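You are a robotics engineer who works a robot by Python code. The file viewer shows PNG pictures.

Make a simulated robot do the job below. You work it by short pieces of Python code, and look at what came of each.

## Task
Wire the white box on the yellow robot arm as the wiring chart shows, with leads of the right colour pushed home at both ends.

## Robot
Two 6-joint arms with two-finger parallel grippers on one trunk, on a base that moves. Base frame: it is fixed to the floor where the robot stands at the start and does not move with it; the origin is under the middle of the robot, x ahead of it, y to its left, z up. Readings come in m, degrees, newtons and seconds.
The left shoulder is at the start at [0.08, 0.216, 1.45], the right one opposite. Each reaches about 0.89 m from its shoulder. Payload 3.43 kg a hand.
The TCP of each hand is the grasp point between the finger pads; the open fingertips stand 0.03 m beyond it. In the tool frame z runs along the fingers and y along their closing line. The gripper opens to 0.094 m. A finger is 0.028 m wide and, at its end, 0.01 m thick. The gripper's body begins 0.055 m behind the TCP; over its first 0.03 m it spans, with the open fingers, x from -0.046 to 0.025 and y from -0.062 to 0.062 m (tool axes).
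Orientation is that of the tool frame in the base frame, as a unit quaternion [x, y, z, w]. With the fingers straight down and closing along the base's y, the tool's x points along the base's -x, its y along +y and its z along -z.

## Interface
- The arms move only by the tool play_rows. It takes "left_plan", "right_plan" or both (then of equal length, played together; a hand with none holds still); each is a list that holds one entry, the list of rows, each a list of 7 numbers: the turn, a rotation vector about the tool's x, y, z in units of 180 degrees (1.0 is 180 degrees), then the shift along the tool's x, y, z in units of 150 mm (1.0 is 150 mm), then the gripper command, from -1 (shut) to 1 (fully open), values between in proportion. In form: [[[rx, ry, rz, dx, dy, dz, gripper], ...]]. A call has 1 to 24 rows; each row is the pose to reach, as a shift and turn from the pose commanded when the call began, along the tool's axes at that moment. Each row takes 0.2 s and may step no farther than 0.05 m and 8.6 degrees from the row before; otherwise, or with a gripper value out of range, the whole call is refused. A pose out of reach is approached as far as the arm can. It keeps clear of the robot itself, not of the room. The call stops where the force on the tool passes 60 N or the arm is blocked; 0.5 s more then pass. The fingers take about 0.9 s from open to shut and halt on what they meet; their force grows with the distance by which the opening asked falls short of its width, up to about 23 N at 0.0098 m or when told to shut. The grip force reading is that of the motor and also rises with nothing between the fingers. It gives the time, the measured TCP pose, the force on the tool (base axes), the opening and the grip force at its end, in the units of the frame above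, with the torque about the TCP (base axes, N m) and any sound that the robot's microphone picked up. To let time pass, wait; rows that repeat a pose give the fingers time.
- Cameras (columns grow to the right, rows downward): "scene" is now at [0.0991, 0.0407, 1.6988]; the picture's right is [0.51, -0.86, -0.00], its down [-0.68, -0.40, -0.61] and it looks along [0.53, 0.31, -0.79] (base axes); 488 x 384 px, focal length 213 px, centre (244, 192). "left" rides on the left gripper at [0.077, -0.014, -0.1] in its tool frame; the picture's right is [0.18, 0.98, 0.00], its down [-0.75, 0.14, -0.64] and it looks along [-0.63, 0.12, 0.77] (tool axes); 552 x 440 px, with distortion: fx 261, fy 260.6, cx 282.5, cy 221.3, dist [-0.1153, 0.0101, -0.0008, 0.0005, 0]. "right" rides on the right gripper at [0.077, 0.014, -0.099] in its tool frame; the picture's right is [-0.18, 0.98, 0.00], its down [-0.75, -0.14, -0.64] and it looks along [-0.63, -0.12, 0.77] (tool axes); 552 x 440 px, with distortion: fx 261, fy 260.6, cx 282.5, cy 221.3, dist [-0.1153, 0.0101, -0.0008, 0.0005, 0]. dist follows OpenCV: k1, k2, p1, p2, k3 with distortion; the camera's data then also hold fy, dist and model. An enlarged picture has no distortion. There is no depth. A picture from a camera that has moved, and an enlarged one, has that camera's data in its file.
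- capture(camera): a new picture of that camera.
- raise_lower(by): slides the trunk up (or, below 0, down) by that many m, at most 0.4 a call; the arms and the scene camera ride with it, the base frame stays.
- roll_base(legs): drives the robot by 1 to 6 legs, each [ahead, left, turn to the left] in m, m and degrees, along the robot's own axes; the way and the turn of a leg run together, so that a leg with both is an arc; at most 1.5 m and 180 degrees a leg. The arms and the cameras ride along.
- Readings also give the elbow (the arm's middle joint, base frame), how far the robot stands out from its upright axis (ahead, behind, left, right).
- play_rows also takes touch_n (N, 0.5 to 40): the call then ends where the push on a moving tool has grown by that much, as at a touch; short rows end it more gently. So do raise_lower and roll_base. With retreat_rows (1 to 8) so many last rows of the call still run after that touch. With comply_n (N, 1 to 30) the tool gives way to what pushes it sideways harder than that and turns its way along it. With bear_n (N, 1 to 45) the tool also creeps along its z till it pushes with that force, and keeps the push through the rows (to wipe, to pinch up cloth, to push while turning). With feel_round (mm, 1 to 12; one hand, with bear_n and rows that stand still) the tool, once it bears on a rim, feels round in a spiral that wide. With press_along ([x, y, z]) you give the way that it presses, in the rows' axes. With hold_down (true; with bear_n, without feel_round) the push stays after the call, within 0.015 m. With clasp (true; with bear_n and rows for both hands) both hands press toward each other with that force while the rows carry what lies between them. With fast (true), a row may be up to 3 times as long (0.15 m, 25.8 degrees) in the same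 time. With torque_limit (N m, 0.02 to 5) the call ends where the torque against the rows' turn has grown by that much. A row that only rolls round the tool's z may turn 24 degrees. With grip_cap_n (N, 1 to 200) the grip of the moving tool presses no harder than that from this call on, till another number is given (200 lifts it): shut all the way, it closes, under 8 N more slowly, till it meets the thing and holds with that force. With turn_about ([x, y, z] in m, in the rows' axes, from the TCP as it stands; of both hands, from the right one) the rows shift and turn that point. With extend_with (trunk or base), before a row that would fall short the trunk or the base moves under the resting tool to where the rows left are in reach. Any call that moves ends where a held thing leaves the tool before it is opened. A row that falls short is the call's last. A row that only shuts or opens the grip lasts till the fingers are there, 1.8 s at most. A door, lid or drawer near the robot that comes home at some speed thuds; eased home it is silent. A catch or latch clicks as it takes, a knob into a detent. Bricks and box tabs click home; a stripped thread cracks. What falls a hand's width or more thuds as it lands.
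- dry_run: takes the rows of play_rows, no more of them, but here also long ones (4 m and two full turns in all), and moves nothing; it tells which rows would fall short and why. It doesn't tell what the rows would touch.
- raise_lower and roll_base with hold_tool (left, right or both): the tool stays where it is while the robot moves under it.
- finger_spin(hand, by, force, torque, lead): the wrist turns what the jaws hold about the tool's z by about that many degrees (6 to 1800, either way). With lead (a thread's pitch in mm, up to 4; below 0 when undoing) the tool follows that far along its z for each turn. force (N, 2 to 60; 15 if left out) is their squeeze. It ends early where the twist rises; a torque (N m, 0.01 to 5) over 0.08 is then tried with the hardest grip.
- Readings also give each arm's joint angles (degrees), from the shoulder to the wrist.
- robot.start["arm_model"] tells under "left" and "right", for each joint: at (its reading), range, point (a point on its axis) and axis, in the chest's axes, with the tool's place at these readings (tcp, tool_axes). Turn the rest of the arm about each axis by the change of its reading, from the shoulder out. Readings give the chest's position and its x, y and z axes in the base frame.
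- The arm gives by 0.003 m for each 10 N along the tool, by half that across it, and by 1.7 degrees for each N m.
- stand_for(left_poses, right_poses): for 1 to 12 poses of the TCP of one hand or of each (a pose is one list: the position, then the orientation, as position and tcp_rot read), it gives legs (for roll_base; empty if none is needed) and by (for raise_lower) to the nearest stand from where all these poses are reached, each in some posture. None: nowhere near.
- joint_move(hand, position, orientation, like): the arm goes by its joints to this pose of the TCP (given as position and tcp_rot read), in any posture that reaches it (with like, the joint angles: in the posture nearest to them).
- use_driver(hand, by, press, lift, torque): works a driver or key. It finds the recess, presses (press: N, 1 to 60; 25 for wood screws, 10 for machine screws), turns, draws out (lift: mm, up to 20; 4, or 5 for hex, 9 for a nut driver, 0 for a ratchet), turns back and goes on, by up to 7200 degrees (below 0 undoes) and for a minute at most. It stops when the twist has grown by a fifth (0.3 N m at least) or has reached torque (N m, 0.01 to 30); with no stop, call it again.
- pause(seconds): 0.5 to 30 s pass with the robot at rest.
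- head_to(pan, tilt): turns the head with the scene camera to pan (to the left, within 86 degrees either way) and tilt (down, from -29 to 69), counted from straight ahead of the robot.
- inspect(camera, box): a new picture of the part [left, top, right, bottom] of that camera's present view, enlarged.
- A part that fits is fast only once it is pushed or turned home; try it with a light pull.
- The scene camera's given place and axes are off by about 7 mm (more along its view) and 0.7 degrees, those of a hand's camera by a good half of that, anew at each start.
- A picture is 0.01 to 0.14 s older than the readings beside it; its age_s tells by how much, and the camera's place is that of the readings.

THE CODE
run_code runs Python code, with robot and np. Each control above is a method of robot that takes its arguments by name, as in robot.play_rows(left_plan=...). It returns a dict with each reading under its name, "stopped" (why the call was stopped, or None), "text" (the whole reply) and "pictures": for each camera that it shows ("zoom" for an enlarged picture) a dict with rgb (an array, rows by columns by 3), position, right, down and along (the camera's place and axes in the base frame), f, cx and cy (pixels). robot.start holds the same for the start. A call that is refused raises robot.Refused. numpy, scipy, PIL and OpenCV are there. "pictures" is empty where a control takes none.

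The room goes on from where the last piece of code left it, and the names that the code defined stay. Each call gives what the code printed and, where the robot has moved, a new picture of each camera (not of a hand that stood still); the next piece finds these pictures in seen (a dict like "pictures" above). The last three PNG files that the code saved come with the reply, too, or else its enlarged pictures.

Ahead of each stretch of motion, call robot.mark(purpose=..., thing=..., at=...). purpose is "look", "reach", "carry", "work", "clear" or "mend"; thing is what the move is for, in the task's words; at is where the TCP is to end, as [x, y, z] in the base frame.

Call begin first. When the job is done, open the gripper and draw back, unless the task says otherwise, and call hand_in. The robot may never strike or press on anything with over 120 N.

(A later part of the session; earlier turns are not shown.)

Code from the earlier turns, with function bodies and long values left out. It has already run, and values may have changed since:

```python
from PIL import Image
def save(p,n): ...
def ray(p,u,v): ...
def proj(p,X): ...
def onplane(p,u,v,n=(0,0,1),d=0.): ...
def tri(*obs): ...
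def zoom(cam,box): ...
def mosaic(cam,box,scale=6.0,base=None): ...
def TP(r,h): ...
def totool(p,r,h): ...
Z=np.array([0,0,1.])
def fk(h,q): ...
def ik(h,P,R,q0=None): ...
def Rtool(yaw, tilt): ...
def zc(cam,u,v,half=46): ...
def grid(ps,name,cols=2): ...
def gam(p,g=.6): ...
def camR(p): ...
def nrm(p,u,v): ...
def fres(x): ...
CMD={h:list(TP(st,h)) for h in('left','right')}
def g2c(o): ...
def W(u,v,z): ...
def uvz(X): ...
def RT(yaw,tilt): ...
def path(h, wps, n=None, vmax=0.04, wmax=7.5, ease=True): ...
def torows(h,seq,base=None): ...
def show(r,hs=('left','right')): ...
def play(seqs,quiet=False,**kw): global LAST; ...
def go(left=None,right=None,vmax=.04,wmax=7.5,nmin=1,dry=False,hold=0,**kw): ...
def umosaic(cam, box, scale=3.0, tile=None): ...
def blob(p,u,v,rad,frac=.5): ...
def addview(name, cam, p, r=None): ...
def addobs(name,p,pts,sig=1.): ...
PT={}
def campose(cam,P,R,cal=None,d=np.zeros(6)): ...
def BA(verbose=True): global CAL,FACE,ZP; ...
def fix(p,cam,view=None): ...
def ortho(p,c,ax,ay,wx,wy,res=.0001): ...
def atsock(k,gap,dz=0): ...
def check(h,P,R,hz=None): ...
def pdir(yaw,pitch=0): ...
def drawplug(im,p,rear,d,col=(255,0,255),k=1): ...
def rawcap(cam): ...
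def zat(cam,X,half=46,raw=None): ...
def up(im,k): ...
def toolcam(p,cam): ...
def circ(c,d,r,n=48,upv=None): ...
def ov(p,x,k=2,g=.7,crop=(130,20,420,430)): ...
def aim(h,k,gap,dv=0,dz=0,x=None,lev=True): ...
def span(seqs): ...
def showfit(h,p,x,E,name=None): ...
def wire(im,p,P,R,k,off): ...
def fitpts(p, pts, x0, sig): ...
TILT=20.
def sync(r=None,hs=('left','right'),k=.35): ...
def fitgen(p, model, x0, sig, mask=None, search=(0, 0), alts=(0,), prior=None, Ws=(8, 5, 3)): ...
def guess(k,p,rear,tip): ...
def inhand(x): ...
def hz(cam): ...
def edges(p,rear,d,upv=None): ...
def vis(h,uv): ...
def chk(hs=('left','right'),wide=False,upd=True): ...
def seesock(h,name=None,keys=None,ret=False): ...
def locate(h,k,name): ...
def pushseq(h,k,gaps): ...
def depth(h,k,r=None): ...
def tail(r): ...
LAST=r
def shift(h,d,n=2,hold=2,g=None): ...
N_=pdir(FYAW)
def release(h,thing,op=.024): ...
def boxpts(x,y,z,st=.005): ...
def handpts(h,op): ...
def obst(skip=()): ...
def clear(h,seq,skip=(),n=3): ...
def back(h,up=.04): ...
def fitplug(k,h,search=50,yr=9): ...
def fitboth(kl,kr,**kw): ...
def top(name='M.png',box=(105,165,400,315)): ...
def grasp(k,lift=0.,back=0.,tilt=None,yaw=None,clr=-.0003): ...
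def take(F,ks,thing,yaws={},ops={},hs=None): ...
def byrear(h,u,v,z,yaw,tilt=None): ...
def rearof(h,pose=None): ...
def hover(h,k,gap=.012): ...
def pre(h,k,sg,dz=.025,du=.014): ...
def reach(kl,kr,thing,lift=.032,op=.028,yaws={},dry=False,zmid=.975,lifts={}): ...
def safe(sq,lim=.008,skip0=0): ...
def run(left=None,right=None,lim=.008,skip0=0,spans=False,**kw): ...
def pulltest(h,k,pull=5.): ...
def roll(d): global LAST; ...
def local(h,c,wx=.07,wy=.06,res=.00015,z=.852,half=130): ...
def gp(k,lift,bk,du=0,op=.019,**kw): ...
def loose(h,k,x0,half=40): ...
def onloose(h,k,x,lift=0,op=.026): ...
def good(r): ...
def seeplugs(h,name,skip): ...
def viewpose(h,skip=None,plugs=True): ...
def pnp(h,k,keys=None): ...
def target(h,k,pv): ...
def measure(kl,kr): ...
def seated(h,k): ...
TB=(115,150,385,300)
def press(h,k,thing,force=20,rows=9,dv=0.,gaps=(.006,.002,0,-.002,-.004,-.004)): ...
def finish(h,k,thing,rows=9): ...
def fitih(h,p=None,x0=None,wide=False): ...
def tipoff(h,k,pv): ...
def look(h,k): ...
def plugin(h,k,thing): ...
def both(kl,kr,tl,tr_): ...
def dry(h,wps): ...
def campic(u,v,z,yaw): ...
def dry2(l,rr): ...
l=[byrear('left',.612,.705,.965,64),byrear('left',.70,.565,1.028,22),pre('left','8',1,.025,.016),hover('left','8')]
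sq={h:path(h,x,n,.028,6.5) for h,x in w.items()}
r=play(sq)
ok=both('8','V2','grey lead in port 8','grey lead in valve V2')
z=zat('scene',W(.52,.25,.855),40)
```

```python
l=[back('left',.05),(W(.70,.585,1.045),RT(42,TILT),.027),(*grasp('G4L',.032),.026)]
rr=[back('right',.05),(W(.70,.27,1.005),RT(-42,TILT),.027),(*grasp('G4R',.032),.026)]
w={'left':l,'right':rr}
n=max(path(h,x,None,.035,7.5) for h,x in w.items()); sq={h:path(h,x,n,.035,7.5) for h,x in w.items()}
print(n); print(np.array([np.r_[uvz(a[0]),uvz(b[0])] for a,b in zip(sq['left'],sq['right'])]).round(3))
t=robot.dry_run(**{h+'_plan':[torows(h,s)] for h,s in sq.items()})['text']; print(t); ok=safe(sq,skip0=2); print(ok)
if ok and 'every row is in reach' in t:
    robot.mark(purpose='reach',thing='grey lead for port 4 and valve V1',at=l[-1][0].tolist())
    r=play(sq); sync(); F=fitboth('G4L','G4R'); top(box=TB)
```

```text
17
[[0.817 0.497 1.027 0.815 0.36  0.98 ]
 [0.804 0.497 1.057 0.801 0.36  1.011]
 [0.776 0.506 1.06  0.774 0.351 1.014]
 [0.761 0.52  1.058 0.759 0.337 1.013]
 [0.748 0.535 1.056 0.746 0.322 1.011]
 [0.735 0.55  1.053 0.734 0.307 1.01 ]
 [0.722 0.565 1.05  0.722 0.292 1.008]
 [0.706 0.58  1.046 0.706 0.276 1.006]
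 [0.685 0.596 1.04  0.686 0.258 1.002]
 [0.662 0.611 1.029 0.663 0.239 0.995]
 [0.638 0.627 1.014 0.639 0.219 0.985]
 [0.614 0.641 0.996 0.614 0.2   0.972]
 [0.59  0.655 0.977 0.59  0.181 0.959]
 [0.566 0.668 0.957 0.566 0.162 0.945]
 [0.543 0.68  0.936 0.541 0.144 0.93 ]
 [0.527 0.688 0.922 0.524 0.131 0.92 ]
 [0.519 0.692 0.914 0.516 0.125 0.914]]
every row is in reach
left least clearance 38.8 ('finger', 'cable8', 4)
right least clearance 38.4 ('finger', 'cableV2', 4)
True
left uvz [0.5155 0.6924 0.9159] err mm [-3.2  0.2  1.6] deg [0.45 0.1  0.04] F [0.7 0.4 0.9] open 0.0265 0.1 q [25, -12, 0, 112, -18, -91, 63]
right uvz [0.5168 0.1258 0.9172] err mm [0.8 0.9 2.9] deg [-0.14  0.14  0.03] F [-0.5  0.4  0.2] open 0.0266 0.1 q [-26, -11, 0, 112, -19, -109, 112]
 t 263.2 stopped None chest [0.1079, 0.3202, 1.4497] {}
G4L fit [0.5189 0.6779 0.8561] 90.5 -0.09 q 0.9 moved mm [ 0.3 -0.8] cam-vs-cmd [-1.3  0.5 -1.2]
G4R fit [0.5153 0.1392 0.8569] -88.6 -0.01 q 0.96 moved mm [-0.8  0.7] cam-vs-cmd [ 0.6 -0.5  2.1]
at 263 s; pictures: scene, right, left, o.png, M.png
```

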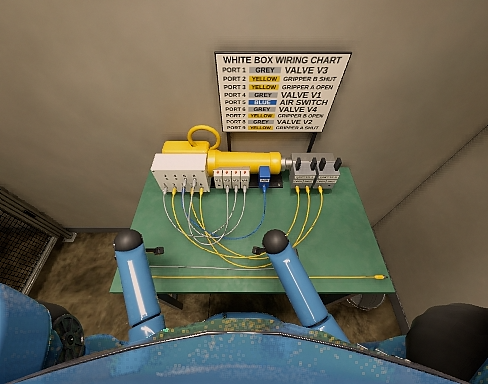

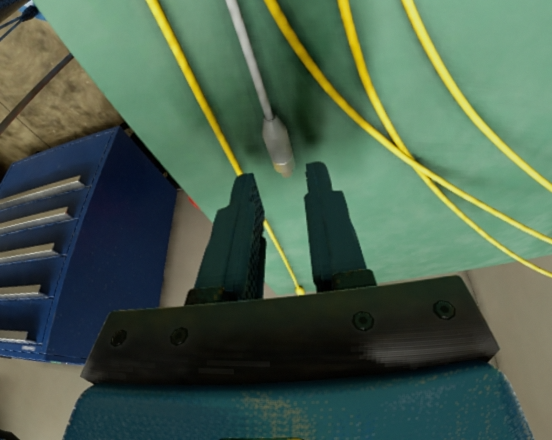

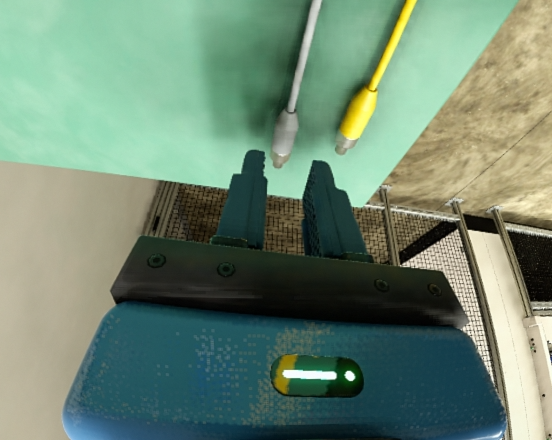

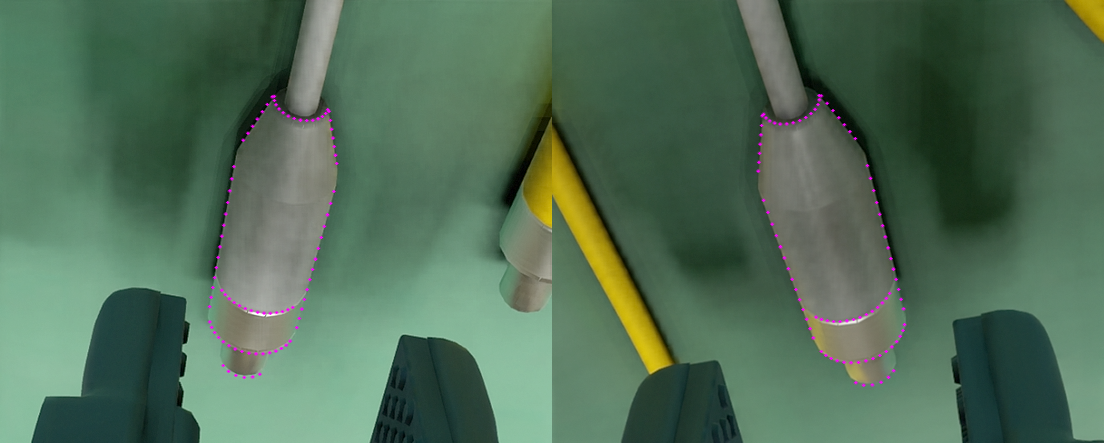

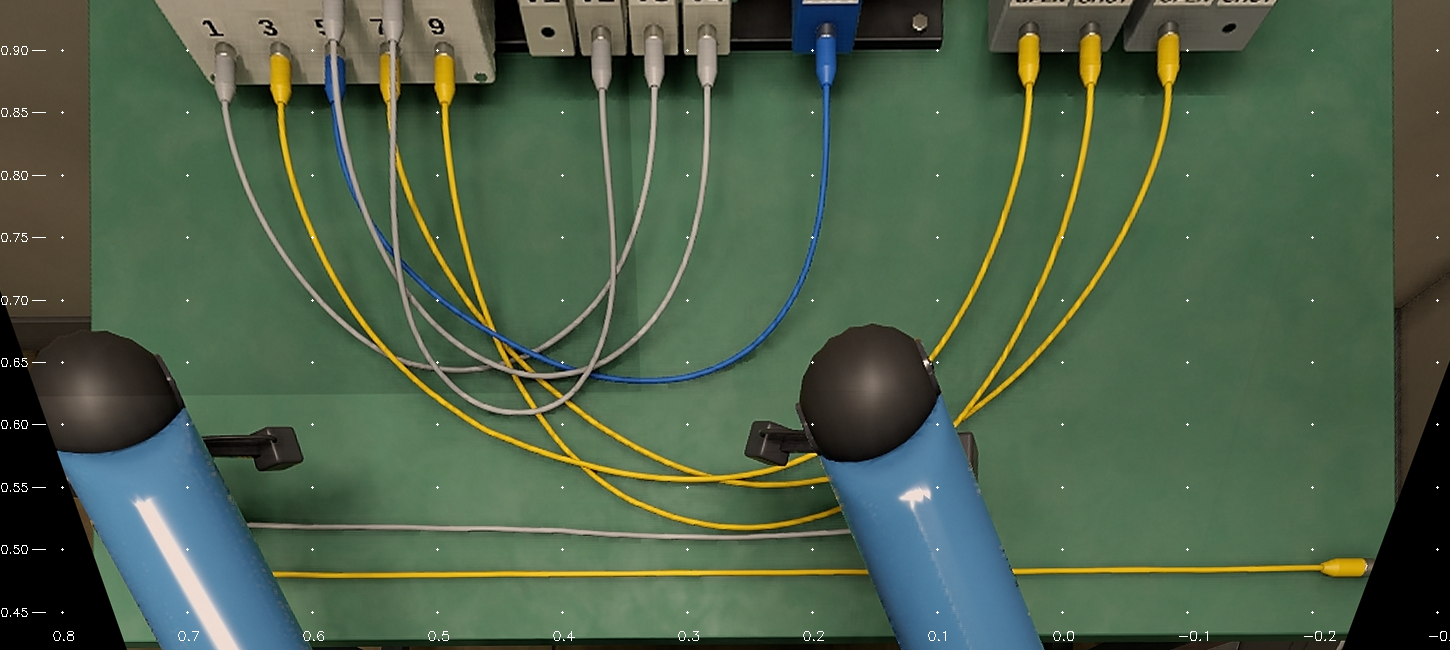

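```python
r=take(F,{'left':'G4L','right':'G4R'},'grey lead for port 4 and valve V1'); print(good(r))
print(rearof('left'),rearof('right'))
l=[byrear('left',.508,.676,.90,86),byrear('left',.56,.675,.985,58),byrear('left',.705,.615,1.02,22),pre('left','4',1,.025,.016),hover('left','4')]
rr=[byrear('right',.504,.148,.90,-85),byrear('right',.56,.215,.975,-58),byrear('right',.705,.352,1.0,-22),pre('right','V1',-1,.035,.012),hover('right','V1')]
w={'left':l,'right':rr}
n=max(path(h,x,None,.028,6.5) for h,x in w.items()); sq={h:path(h,x,n,.028,6.5) for h,x in w.items()}
print(n,span(sq)); print(np.array([np.r_[rearof('left',a),rearof('right',b)] for a,b in zip(sq['left'],sq['right'])]).round(3))
print(robot.dry_run(**{h+'_plan':[torows(h,s)] for h,s in sq.items()})['text']); print(safe(sq))
for h in sq: clear(h,sq[h],n=5)
for a,b in((-.012,.012),(.012,-.012),(-.012,-.014)):
    print(robot.dry_run(left_plan=[torows('left',[hover('left','4'),(*aim('left','4',a),0.)])],right_plan=[torows('right',[hover('right','V1'),(*aim('right','V1',b),0.)])])['text'])
clear('right',[(*aim('right','V1',-.01),.024)],n=5);clear('left',[(*aim('left','4',-.01),.024)],n=5)
```

```text
left clearance [(('body', 'cable1'), np.float64(198.7), 5)]
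right clearance [(('body', 'cableAIR'), np.float64(206.3), 1)]
left uvz [0.5185 0.6931 0.8839] err mm [-0.3  1.7  1.6] deg [-0.03  0.22  0.14] F [-0.1  0.6  0.3] open 0.0136 23.2 q [25, -11, 0, 106, -18, -86, 66]
right uvz [0.516  0.1283 0.882 ] err mm [ 0.4  2.6 -0.3] deg [-0.32  0.35 -0.09] F [ 0.9 -0.   1.1] open 0.0133 23.6 q [-27, -11, 0, 106, -19, -103, 112]
 t 265.4 stopped None chest [0.1078, 0.3203, 1.4497] {}
left in hand mm [-0.31 -0.01  2.27] deg [-0.14 -0.56] q 0.84
right in hand mm [ 1.28 -0.05  2.26] deg [-0.37 -0.44] q 0.96
True
[0.5189 0.6775 0.8566] [0.5154 0.1379 0.8565]
20 [0.537 0.53  0.518 0.504 0.489 0.473 0.455 0.435 0.411 0.384 0.356 0.328 0.301 0.274 0.248 0.223 0.2   0.186 0.184 0.184]
[[0.515 0.677 0.868 0.51  0.14  0.869]
 [0.509 0.676 0.892 0.504 0.146 0.895]
 [0.51  0.676 0.917 0.508 0.158 0.919]
 [0.518 0.675 0.938 0.518 0.172 0.939]
 [0.529 0.675 0.956 0.532 0.187 0.956]
 [0.541 0.675 0.97  0.548 0.202 0.968]
 [0.555 0.675 0.982 0.565 0.22  0.977]
 [0.571 0.674 0.99  0.582 0.239 0.983]
 [0.591 0.668 0.999 0.6   0.258 0.987]
 [0.612 0.66  1.005 0.619 0.276 0.991]
 [0.633 0.65  1.011 0.638 0.294 0.995]
 [0.654 0.64  1.015 0.657 0.312 0.997]
 [0.675 0.63  1.018 0.677 0.33  0.999]
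 [0.696 0.619 1.02  0.698 0.346 1.   ]
 [0.716 0.609 1.02  0.719 0.362 0.999]
 [0.734 0.598 1.018 0.74  0.376 0.994]
 [0.753 0.587 1.015 0.762 0.389 0.985]
 [0.773 0.579 1.007 0.78  0.397 0.967]
 [0.782 0.577 0.992 0.785 0.398 0.949]
 [0.786 0.577 0.984 0.787 0.399 0.939]]
right hand would fall short: row 6 (row 6: joint 5 at its end (1 is at the shoulder); short by 0.019 m and 4.0 degrees; another posture of the arm reaches the last pose; with extend_with the robot looks for a place from which the rows are in reach)
left least clearance 16.0 ('finger', 'plug6', 20)
right least clearance 13.8 ('finger', 'plugV2', 19)
True
left clearance [(('finger', 'plug6'), np.float64(16.0), 20), (('finger', 'cable6'), np.float64(16.5), 20), (('finger', 'white'), np.float64(24.6), 20), (('block', 'white'), np.float64(41.2), 20), (('finger', 'plug5'), np.float64(47.1), 20)]
right clearance [(('finger', 'plugV2'), np.float64(13.8), 19), (('finger', 'cableV2'), np.float64(15.1), 20), (('finger', 'valves'), np.float64(26.4), 20), (('block', 'valves'), np.float64(27.1), 20), (('finger', 'white'), np.float64(38.7), 20)]
every row is in reach
every row is in reach
every row is in reach
right clearance [(('finger', 'valves'), np.float64(4.3), 1), (('finger', 'plugV2'), np.float64(7.0), 1), (('block', 'valves'), np.float64(7.3), 1), (('finger', 'cableV2'), np.float64(12.3), 1), (('finger', 'white'), np.float64(21.2), 1)]
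left clearance [(('finger', 'white'), np.float64(2.6), 1), (('finger', 'plug6'), np.float64(8.0), 1), (('finger', 'cable6'), np.float64(13.7), 1), (('block', 'white'), np.float64(31.7), 1), (('body', 'white'), np.float64(32.9), 1)]
at 265 s; pictures: scene, right, left, o.png
```

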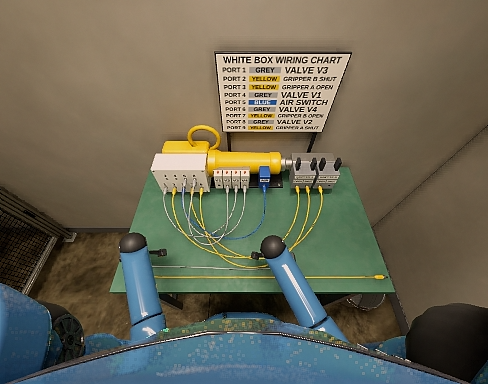

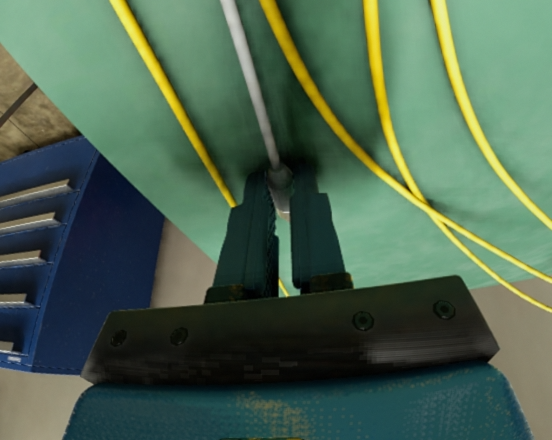

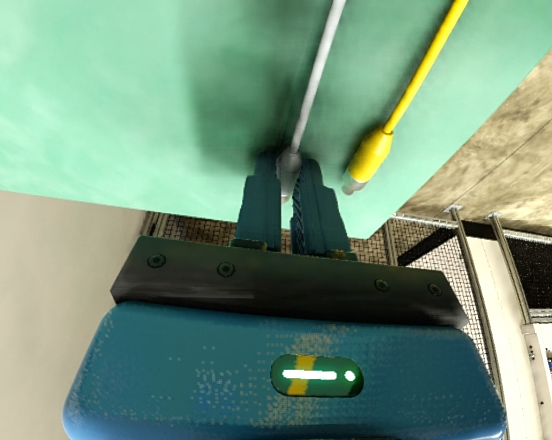

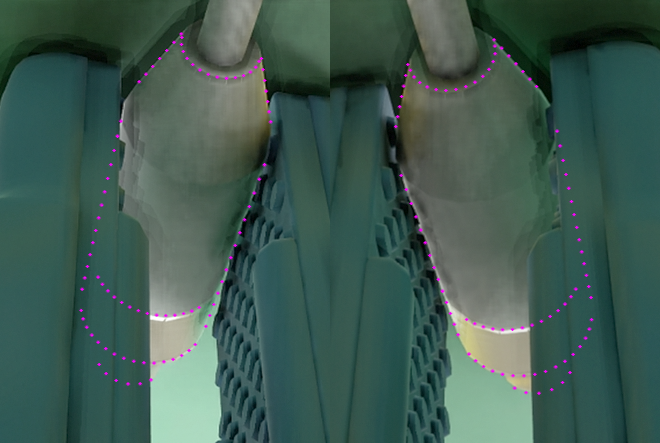

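```python
def trial(l,rr,vm=.028,wm=6.5):
    w={'left':l,'right':rr}
    n=max(path(h,x,None,vm,wm) for h,x in w.items()); sq={h:path(h,x,n,vm,wm) for h,x in w.items()}
    t=robot.dry_run(**{h+'_plan':[torows(h,s[:24])] for h,s in sq.items()})['text']
    return sq,t
for (z1,y1,v2,z2,y2) in [(.895,-82,.20,.955,-52),(.895,-78,.195,.965,-48),(.89,-80,.19,.95,-50),(.89,-75,.19,.96,-44)]:
    rr=[byrear('right',.505,.147,z1,y1),byrear('right',.56,v2,z2,y2),byrear('right',.705,.352,1.0,-20),pre('right','V1',-1,.035,.012),hover('right','V1')]
    sq,t=trial(l,rr); print(z1,y1,v2,z2,y2,len(sq['left']),t[:200])
```

```text
0.895 -82 0.2 0.955 -52 21 every row is in reach
0.895 -78 0.195 0.965 -48 21 every row is in reach
0.89 -80 0.19 0.95 -50 21 every row is in reach
0.89 -75 0.19 0.96 -44 22 every row is in reach
at 265 s; pictures: scene
```

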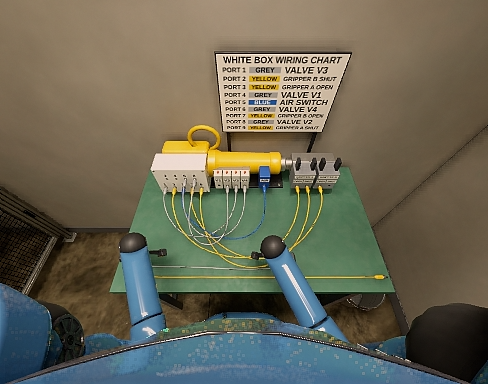

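```python
rr=[byrear('right',.505,.147,.895,-79),byrear('right',.56,.197,.965,-49),byrear('right',.705,.352,1.005,-20),pre('right','V1',-1,.038,.012),hover('right','V1')]
l=[byrear('left',.508,.676,.90,83),byrear('left',.56,.668,.99,55),byrear('left',.705,.612,1.025,21),pre('left','4',1,.025,.016),hover('left','4')]
sq,t=trial(l,rr); print(len(sq['left']),t,span(sq)); assert 'every row is in reach' in t and safe(sq)
robot.mark(purpose='carry',thing='grey lead for port 4 and valve V1',at=l[-1][0].tolist())
r=play(sq); print(r['stopped'],good(r))
if not r['stopped'] and good(r): out=measure('4','V1')
```

```text
21 every row is in reach [0.537 0.53  0.521 0.512 0.501 0.488 0.471 0.451 0.428 0.401 0.374 0.346 0.319 0.291 0.265 0.241 0.217 0.196 0.185 0.183 0.184]
left least clearance 16.0 ('finger', 'plug6', 21)
right least clearance 13.9 ('finger', 'plugV2', 20)
left uvz [0.8004 0.5753 1.0088] err mm [ 0.8 -1.3 -1.4] deg [ 0.05  0.02 -0.18] F [-0.1  0.5 -0.6] open 0.0135 23.2 q [9, 21, 0, 90, 3, -90, -8]
right uvz [0.8006 0.3997 0.9639] err mm [ 1.3  1.1 -1.3] deg [ 0.11  0.   -0.06] F [ 0.1 -0.2  0.6] open 0.0133 23.2 q [-35, 38, 0, 52, -12, -74, 36]
 t 270.2 stopped None chest [0.1082, 0.3205, 1.4497] {}
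None True
left in hand mm [-0.12 -0.03  2.23] deg [ 0.34 -0.21] q 0.9
right in hand mm [1.42 0.05 2.3 ] deg [-0.3 -0.6] q 0.94
  L64 V1 off v,z mm [-0.1  -1.05] r 4.4 inl 0.98 
  L64 plug 6 off v,z mm [ 0.63 -0.41] [-0.4 -0.8] q 0.84
  L64 plug 7 off v,z mm [ 0.72 -0.28] [-0.1  0.7] q 0.7
  L64 plug 8 off v,z mm [ 0.88 -0.2 ] [-0.3  1.5] q 0.85
left 4 tip - socket mm [-9.52 -0.99 -2.47] yaw 0.26 pitch 0.32 view-cmd [ 1.6 -1.  -2.6]
left 4 target arc: n 15 off v,z mm [-0.15 -0.26]
  R66 plug 7 off v,z mm [ 0.69 -1.11] [0.  0.1] q 0.74
  R66 plug 9 off v,z mm [ 0.29 -0.93] [-0.6  1.8] q 0.88
  R66 plug V3 off v,z mm [-1.25 -0.53] [0.2 1.3] q 0.85
  R66 plug V4 off v,z mm [-1.34 -0.41] [0.5 0.9] q 0.78
right V1 tip - socket mm [-9.86  0.77 -1.84] yaw -0.2 pitch -0.2 view-cmd [ 1.3  0.9 -1.8]
right V1 target arc: n 30 off v,z mm [-0.17 -0.06]
at 270 s; pictures: scene, right, left, o.png
```

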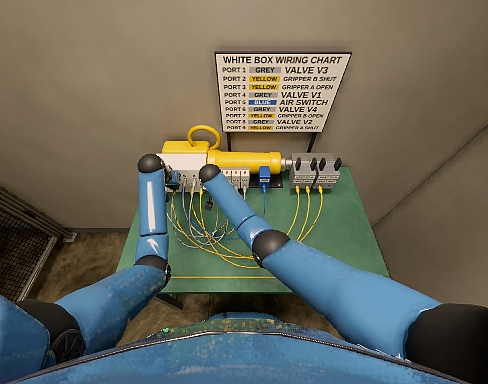

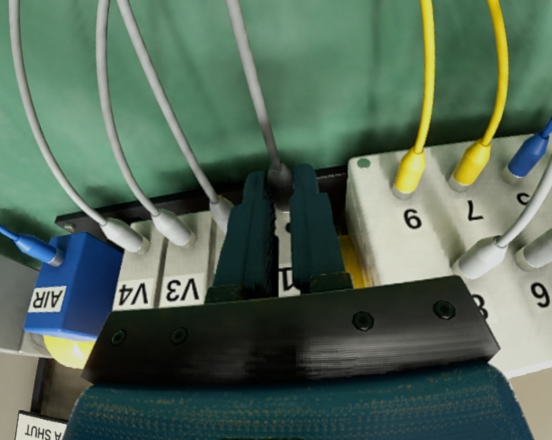

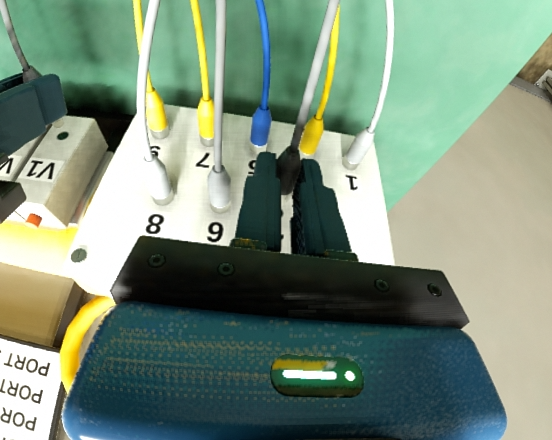

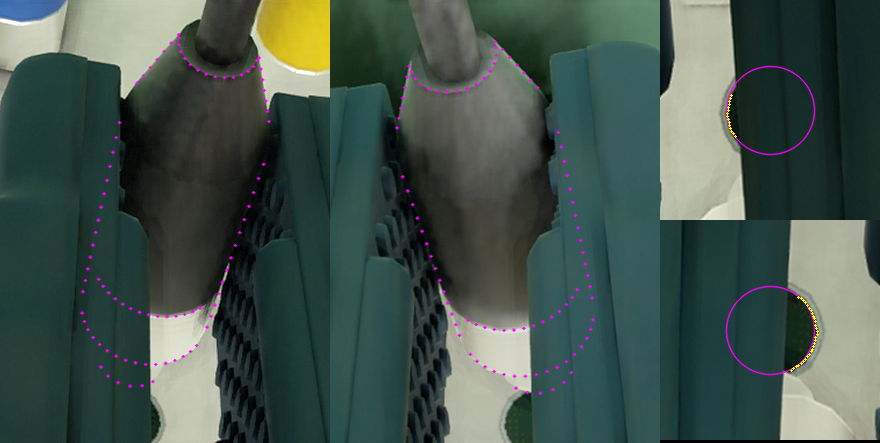

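```python
ok=both('4','V1','grey lead in port 4','grey lead in valve V1'); print(ok)
```

```text
left in hand mm [-0.07 -0.1   2.22] deg [ 0.08 -0.04] q 0.92
  L67 V1 off v,z mm [-0.1  -1.05] r 4.4 inl 0.98 
  L67 plug 6 off v,z mm [ 0.64 -0.41] [-0.4 -0.8] q 0.84
  L67 plug 7 off v,z mm [ 0.72 -0.34] [-0.1  0.6] q 0.66
  L67 plug 8 off v,z mm [ 0.9  -0.18] [-0.2  1.5] q 0.8
left 4 tip - socket mm [-9.45 -1.21 -2.38] yaw -0.01 pitch 0.5 view-cmd [ 1.6 -1.  -2.6]
left 4 target arc: n 15 off v,z mm [-0.15 -0.25]
  L68 V1 off v,z mm [0.95 0.74] r 4.38 inl 1.0 
  L68 plug 6 off v,z mm [0.91 0.85] [-0.1 -0.9] q 0.83
  L68 plug 7 off v,z mm [1.14 1.26] [0.2 0.3] q 0.72
  L68 plug 8 off v,z mm [1.27 1.3 ] [-0.2  1.5] q 0.76
left 4 tip - socket mm [-2.49  0.63  0.71] yaw 0.11 pitch -0.05 view-cmd [0.3 0.6 0.7]
left 4 target not seen
left uvz [0.8215 0.5775 1.0112] err mm [0. 0. 0.] deg [0. 0. 0.] F [-18.8   0.   -0.7] open 0.0135 23.2 q [8, 26, 0, 82, 3, -90, -8]
 t 274.3 stopped None chest [0.1043, 0.3181, 1.4494] {'heard': 'snap'}
 moment [-0.11, 0.35, 0.01] depth [10.1  0.7  0.1]
left uvz [0.8214 0.5773 1.0111] err mm [12.9 -0.1 -0.1] deg [ 0.32 -1.33 -0.03] F [ 5.8 -0.4 -1.7] open 0.0135 23.6 q [9, 24, 0, 85, 3, -89, -8]
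 t 275.4 stopped None chest [0.1098, 0.3205, 1.4498] {}
 moment [0.0, -0.06, -0.03] depth [10.6  0.6  0.8]
left uvz [0.8204 0.5785 1.0103] err mm [ 8.9  1.  -0.9] deg [ 0.19 -1.43 -0.05] F [-0.7  0.2 -0.2] open 0.0245 0.1 q [9, 24, 0, 85, 3, -89, -8]
 t 276.2 stopped None chest [0.1081, 0.3215, 1.4503] {}
  L69 V1 off v,z mm [-1.29  0.3 ] r 4.4 inl 1.0 
  L69 plug 1 off v,z mm [-1.19  0.84] [-0.6 -1.9] q 0.83
  L69 plug 3 off v,z mm [-0.79  0.52] [0.2 0.1] q 0.85
  L69 plug 5 off v,z mm [-0.89  0.25] [-0.7 -0.3] q 0.93
  L69 plug 6 off v,z mm [-0.65  0.69] [-0.1 -0.6] q 0.8
  L69 plug 7 off v,z mm [-0.38  0.77] [0.4 0.2] q 0.73
  L69 plug 8 off v,z mm [-0.5   0.89] [-0.3  1.3] q 0.76
  L69 plug 9 off v,z mm [-1.07 -0.26] [-0.3  0.1] q 0.87
left 4 nut face vs panel mm [ 1.29  0.05 -0.93] [0.1 0.5] q 0.83
right in hand mm [1.46 0.07 2.29] deg [-0.17 -0.61] q 0.92
  R71 plug 7 off v,z mm [ 1.12 -0.46] [-0.5  0.8] q 0.8
  R71 plug 9 off v,z mm [ 0.86 -0.64] [-0.5  1.9] q 0.85
  R71 plug V3 off v,z mm [-0.9  -0.29] [0.4 1.3] q 0.83
  R71 plug V4 off v,z mm [-0.81  0.06] [2.2 2. ] q 0.73
right V1 tip - socket mm [-10.47   1.3   -1.21] yaw -0.04 pitch -0.21 view-cmd [ 0.6  1.3 -1.1]
right V1 target arc: n 33 off v,z mm [-0.24 -0.17]
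  R73 plug 7 off v,z mm [ 0.34 -1.66] [-0.4  0.8] q 0.87
  R73 plug 9 off v,z mm [ 0.45 -2.11] [-0.4  1.5] q 0.84
  R73 plug V3 off v,z mm [-0.71 -1.68] [0.1 1.1] q 0.87
  R73 plug V4 off v,z mm [-0.76 -1.53] [0.5 0.9] q 0.78
right V1 tip - socket mm [-2.54 -0.05 -0.81] yaw -0.05 pitch -0.18 view-cmd [ 0.3 -0.  -0.7]
right V1 target arc: n 15 off v,z mm [-0.17 -0.34]
right uvz [0.8116 0.3985 0.9647] err mm [0. 0. 0.] deg [0. 0. 0.] F [-18.5  -1.4   1.8] open 0.0133 23.3 q [-34, 43, 0, 45, -11, -72, 35]
 t 279.6 stopped None chest [0.104, 0.319, 1.4501] {}
 moment [-0.13, 0.5, 0.01] depth [ 0.4 -0.2 -1.7]
NOT DONE
False
at 280 s; pictures: scene, right, left, 1114_zoom.png, 1115_zoom.png, 1117_zoom.png
```

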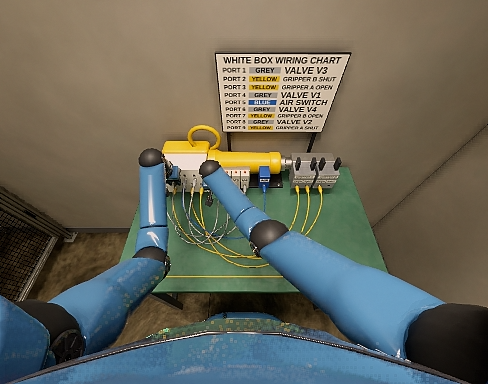

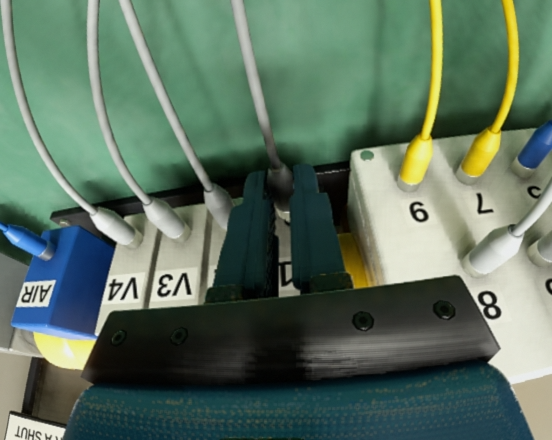

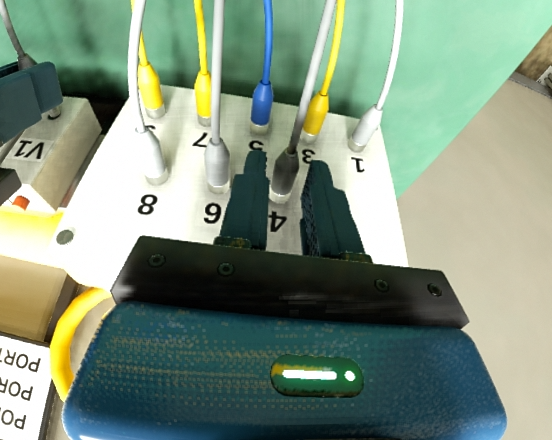

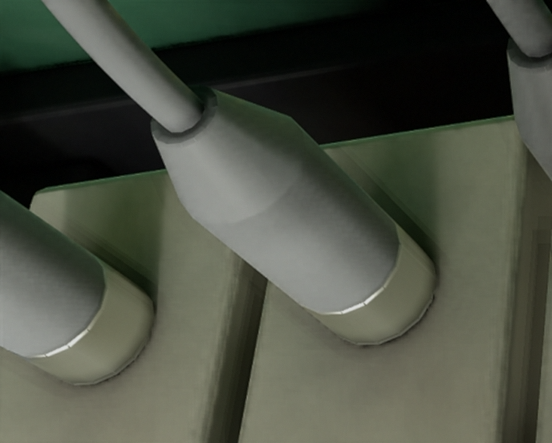

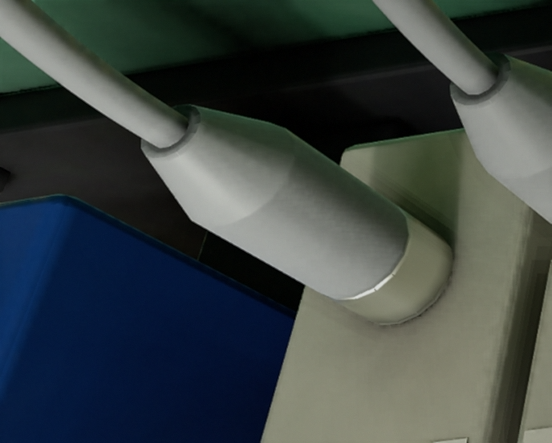

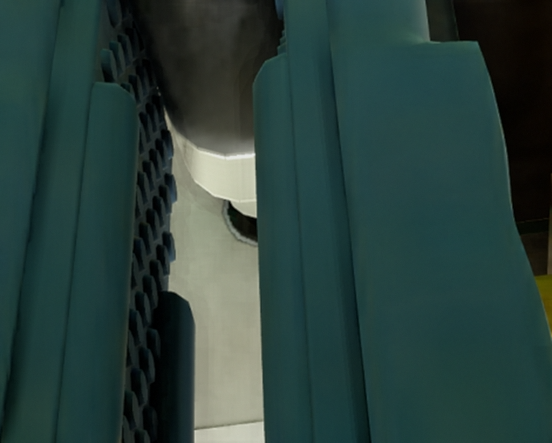

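```python
a=gam(zat('left',PT['V1']-N_*.005,22),.75)['rgb']; b=gam(zat('right',PT['V1']-N_*.005,22),.75)['rgb']
Image.fromarray(np.hstack([a,b[:a.shape[0]]])).save('o.png')
print(LAST['right_force'])
```

```text
[-17.7, -5.7, 1.8]
at 280 s; pictures: o.png
```

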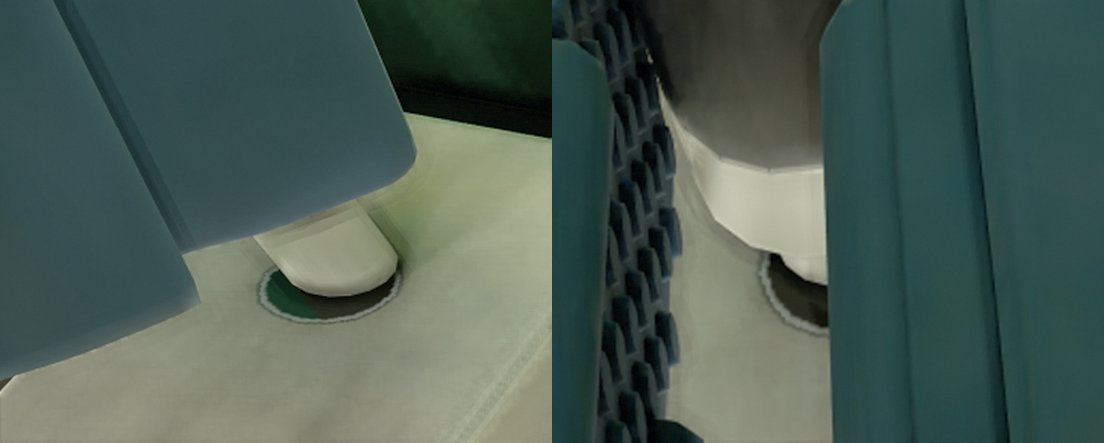

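```python
robot.mark(purpose='mend',thing='grey lead in valve V1',at=aim('right','V1',.002)[0].tolist())
P,R=CMD['right']
r=play({'right':[(P-N_*.007,R,0.),(P-N_*.0135+Z*.0006,R,0.),(P-N_*.0135+Z*.0016,R,0.),(P-N_*.0135+Z*.0016,R,0.)]})
chk(['right']); pv=look('right','V1'); e,d=tipoff('right','V1',pv); CMD['right']=list(pv); print(uvz(e)*1000,d*1000,depth('right','V1'))
a=gam(zat('left',PT['V1']-N_*.005,22),.75)['rgb']; b=gam(zat('right',PT['V1']-N_*.005,22),.75)['rgb']
Image.fromarray(np.hstack([a,b[:a.shape[0]]])).save('o.png')
```

```text
right uvz [0.8069 0.3978 0.9665] err mm [ 8.8 -0.6  0.2] deg [ 0.17 -1.67 -0.04] F [ 0.1  0.1 -0.5] open 0.0133 22.2 q [-35, 40, 0, 50, -12, -73, 36]
 t 280.6 stopped None chest [0.1072, 0.3204, 1.4501] {}
right in hand mm [ 1.36 -0.    2.28] deg [-0.11 -0.69] q 0.89
  R75 plug 7 off v,z mm [ 0.57 -0.86] [-0.4  0.8] q 0.82
  R75 plug 9 off v,z mm [ 0.39 -1.05] [-0.5  1.9] q 0.83
  R75 plug V3 off v,z mm [-1.37 -0.29] [0.3 1.2] q 0.83
  R75 plug V4 off v,z mm [-1.43  0.  ] [0.9 1.2] q 0.78
right V1 tip - socket mm [-3.36 -0.28  0.29] yaw 0.08 pitch -0.2 view-cmd [ 9.1 -0.  -0.7]
right V1 target arc: n 12 off v,z mm [-0.23 -0.19]
[ 0.0007 -0.1181  0.4057] -3.3612928016049257 [-3.6 -0.9  1.2]
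at 281 s; pictures: scene, right, o.png
```

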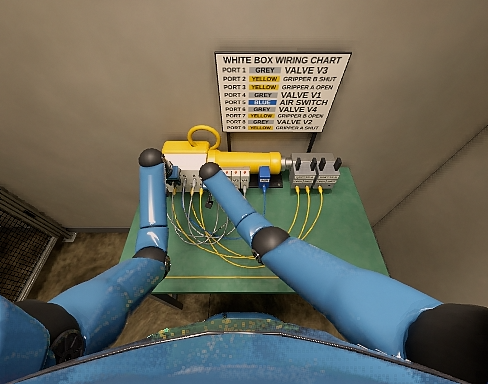

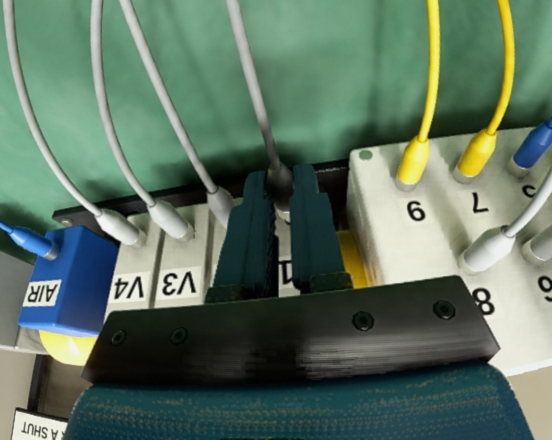

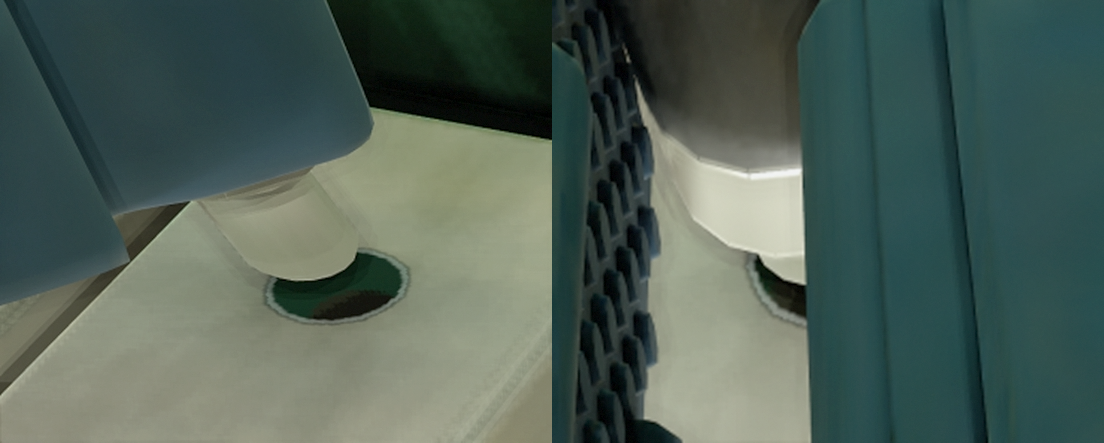

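```python
robot.mark(purpose='work',thing='grey lead in valve V1',at=aim('right','V1',-.01)[0].tolist())
ok=finish('right','V1','grey lead in valve V1',11)
if ok:
    b=seated('right','V1'); a=gam(zat('left',PT['V1']-N_*.005,22),.75)['rgb']; Image.fromarray(np.hstack([a,*b])).save('o.png')
```

```text
right uvz [0.8212 0.3996 0.9663] err mm [0. 0. 0.] deg [0. 0. 0.] F [-19.8  -1.9   3.9] open 0.0133 23.3 q [-34, 45, 0, 41, -11, -70, 35]
 t 283.2 stopped None chest [0.104, 0.3203, 1.4489] {'heard': 'snap'}
 moment [-0.1, 0.29, -0.04] depth [10.2  0.8  0.2]
right uvz [0.8198 0.3987 0.9656] err mm [12.2 -0.8 -0.7] deg [ 0.19 -1.31  0.06] F [ 6.   1.  -0.8] open 0.0133 22.9 q [-34, 42, 0, 46, -12, -71, 36]
 t 284.3 stopped None chest [0.1096, 0.3207, 1.4505] {}
 moment [0.05, -0.08, 0.02] depth [9.4 0.  0.4]
right uvz [0.8191 0.3971 0.9674] err mm [ 8.4 -2.4  1.1] deg [ 0.19 -1.31  0.06] F [ 0.7 -0.4 -0.9] open 0.0245 0.1 q [-34, 42, 0, 46, -12, -71, 35]
 t 285.2 stopped None chest [0.1079, 0.3209, 1.4496] {}
  R77 plug 7 off v,z mm [ 0.22 -0.08] [-0.8  1.4] q 0.84
  R77 plug 8 off v,z mm [0.26 0.32] [-0.7  0.9] q 0.85
  R77 plug 9 off v,z mm [ 0.18 -0.56] [-0.8  2.1] q 0.85
  R77 plug V3 off v,z mm [-1.72 -0.24] [0.2 1.4] q 0.82
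  R77 plug V4 off v,z mm [-1.58  0.11] [1.7 1.7] q 0.71
right V1 nut face vs panel mm [-0.02 -0.12 -0.03] [0.3 1.7] q 0.89
at 285 s; pictures: scene, right, o.png
```

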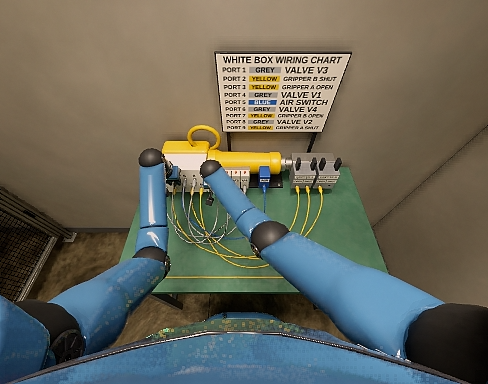

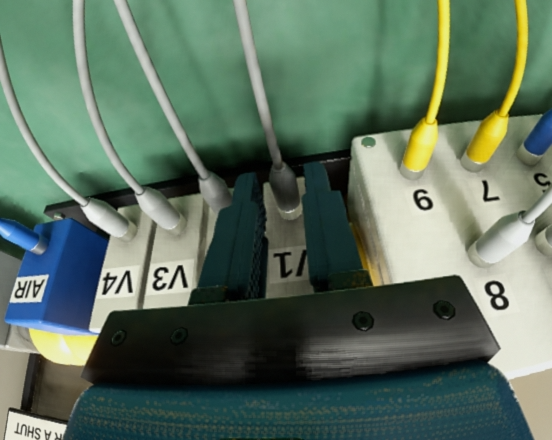

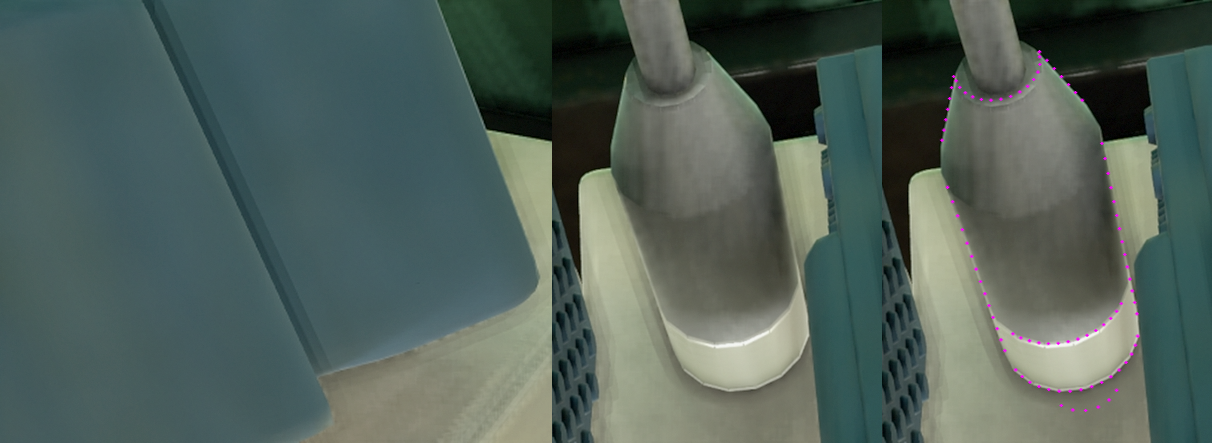

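```python
l=[back('left',.05),(W(.68,.625,1.045),RT(42,TILT),.027),(*grasp('Y4L',.032),.026)]
rr=[back('right',.055),(W(.69,.17,1.015),RT(-42,TILT),.027),(*grasp('Y4R',.032),.026)]
sq,t=trial(l,rr,.038,7.5)
print(len(sq['left']),t); print(np.array([np.r_[uvz(a[0]),uvz(b[0])] for a,b in zip(sq['left'],sq['right'])]).round(3))
ok=safe(sq,skip0=2); print(ok)
if ok and 'every row is in reach' in t and len(sq['left'])<=24:
    robot.mark(purpose='reach',thing='yellow lead for port 2 and gripper B SHUT',at=l[-1][0].tolist())
    r=play(sq); sync(); F=fitboth('Y4L','Y4R'); top(box=TB)
```

```text
22 every row is in reach
[[ 0.816  0.579  1.023  0.812  0.397  0.985]
 [ 0.807  0.579  1.047  0.797  0.397  1.019]
 [ 0.787  0.579  1.06   0.769  0.378  1.022]
 [ 0.767  0.585  1.059  0.753  0.344  1.021]
 [ 0.754  0.591  1.057  0.74   0.309  1.02 ]
 [ 0.742  0.597  1.056  0.728  0.274  1.019]
 [ 0.731  0.603  1.054  0.716  0.238  1.018]
 [ 0.72   0.608  1.052  0.704  0.203  1.017]
 [ 0.708  0.614  1.05   0.689  0.168  1.015]
 [ 0.695  0.62   1.048  0.673  0.135  1.012]
 [ 0.68   0.625  1.045  0.656  0.101  1.008]
 [ 0.663  0.63   1.04   0.64   0.068  1.003]
 [ 0.644  0.635  1.033  0.623  0.035  0.997]
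 [ 0.624  0.64   1.022  0.606  0.002  0.989]
 [ 0.603  0.645  1.009  0.59  -0.03   0.981]
 [ 0.582  0.65   0.995  0.573 -0.062  0.972]
 [ 0.561  0.654  0.98   0.555 -0.094  0.962]
 [ 0.541  0.658  0.964  0.538 -0.125  0.951]
 [ 0.521  0.662  0.948  0.521 -0.156  0.939]
 [ 0.5    0.665  0.931  0.503 -0.187  0.927]
 [ 0.486  0.667  0.92   0.491 -0.209  0.919]
 [ 0.479  0.669  0.914  0.485 -0.219  0.914]]
left least clearance 36.9 ('finger', 'white', 3)
right least clearance 47.5 ('finger', 'cableV1', 3)
True
left uvz [0.477  0.6667 0.9155] err mm [-2.1 -1.8  1.2] deg [-0.05  0.13  0.19] F [-0.2 -0.4 -0.2] open 0.0263 0.2 q [24, -19, 0, 118, -18, -91, 65]
right uvz [ 0.4869 -0.2176  0.9165] err mm [2.1 1.6 2.2] deg [-0.06  0.41  0.17] F [ 1.2 -0.5  0.3] open 0.0263 0.1 q [44, -7, 0, 107, -15, -87, 45]
 t 290.2 stopped None chest [0.1075, 0.3209, 1.4496] {}
Y4L fit [0.4804 0.6553 0.8551] 90.4 -0.09 q 0.91 moved mm [1.3 0.3] cam-vs-cmd [-0.2  0.1 -0.3]
Y4R fit [ 0.4855 -0.2054  0.8572] -89.6 0.03 q 0.98 moved mm [0.7 0.3] cam-vs-cmd [1.4 0.4 1.4]
at 290 s; pictures: scene, right, left, o.png, M.png
```

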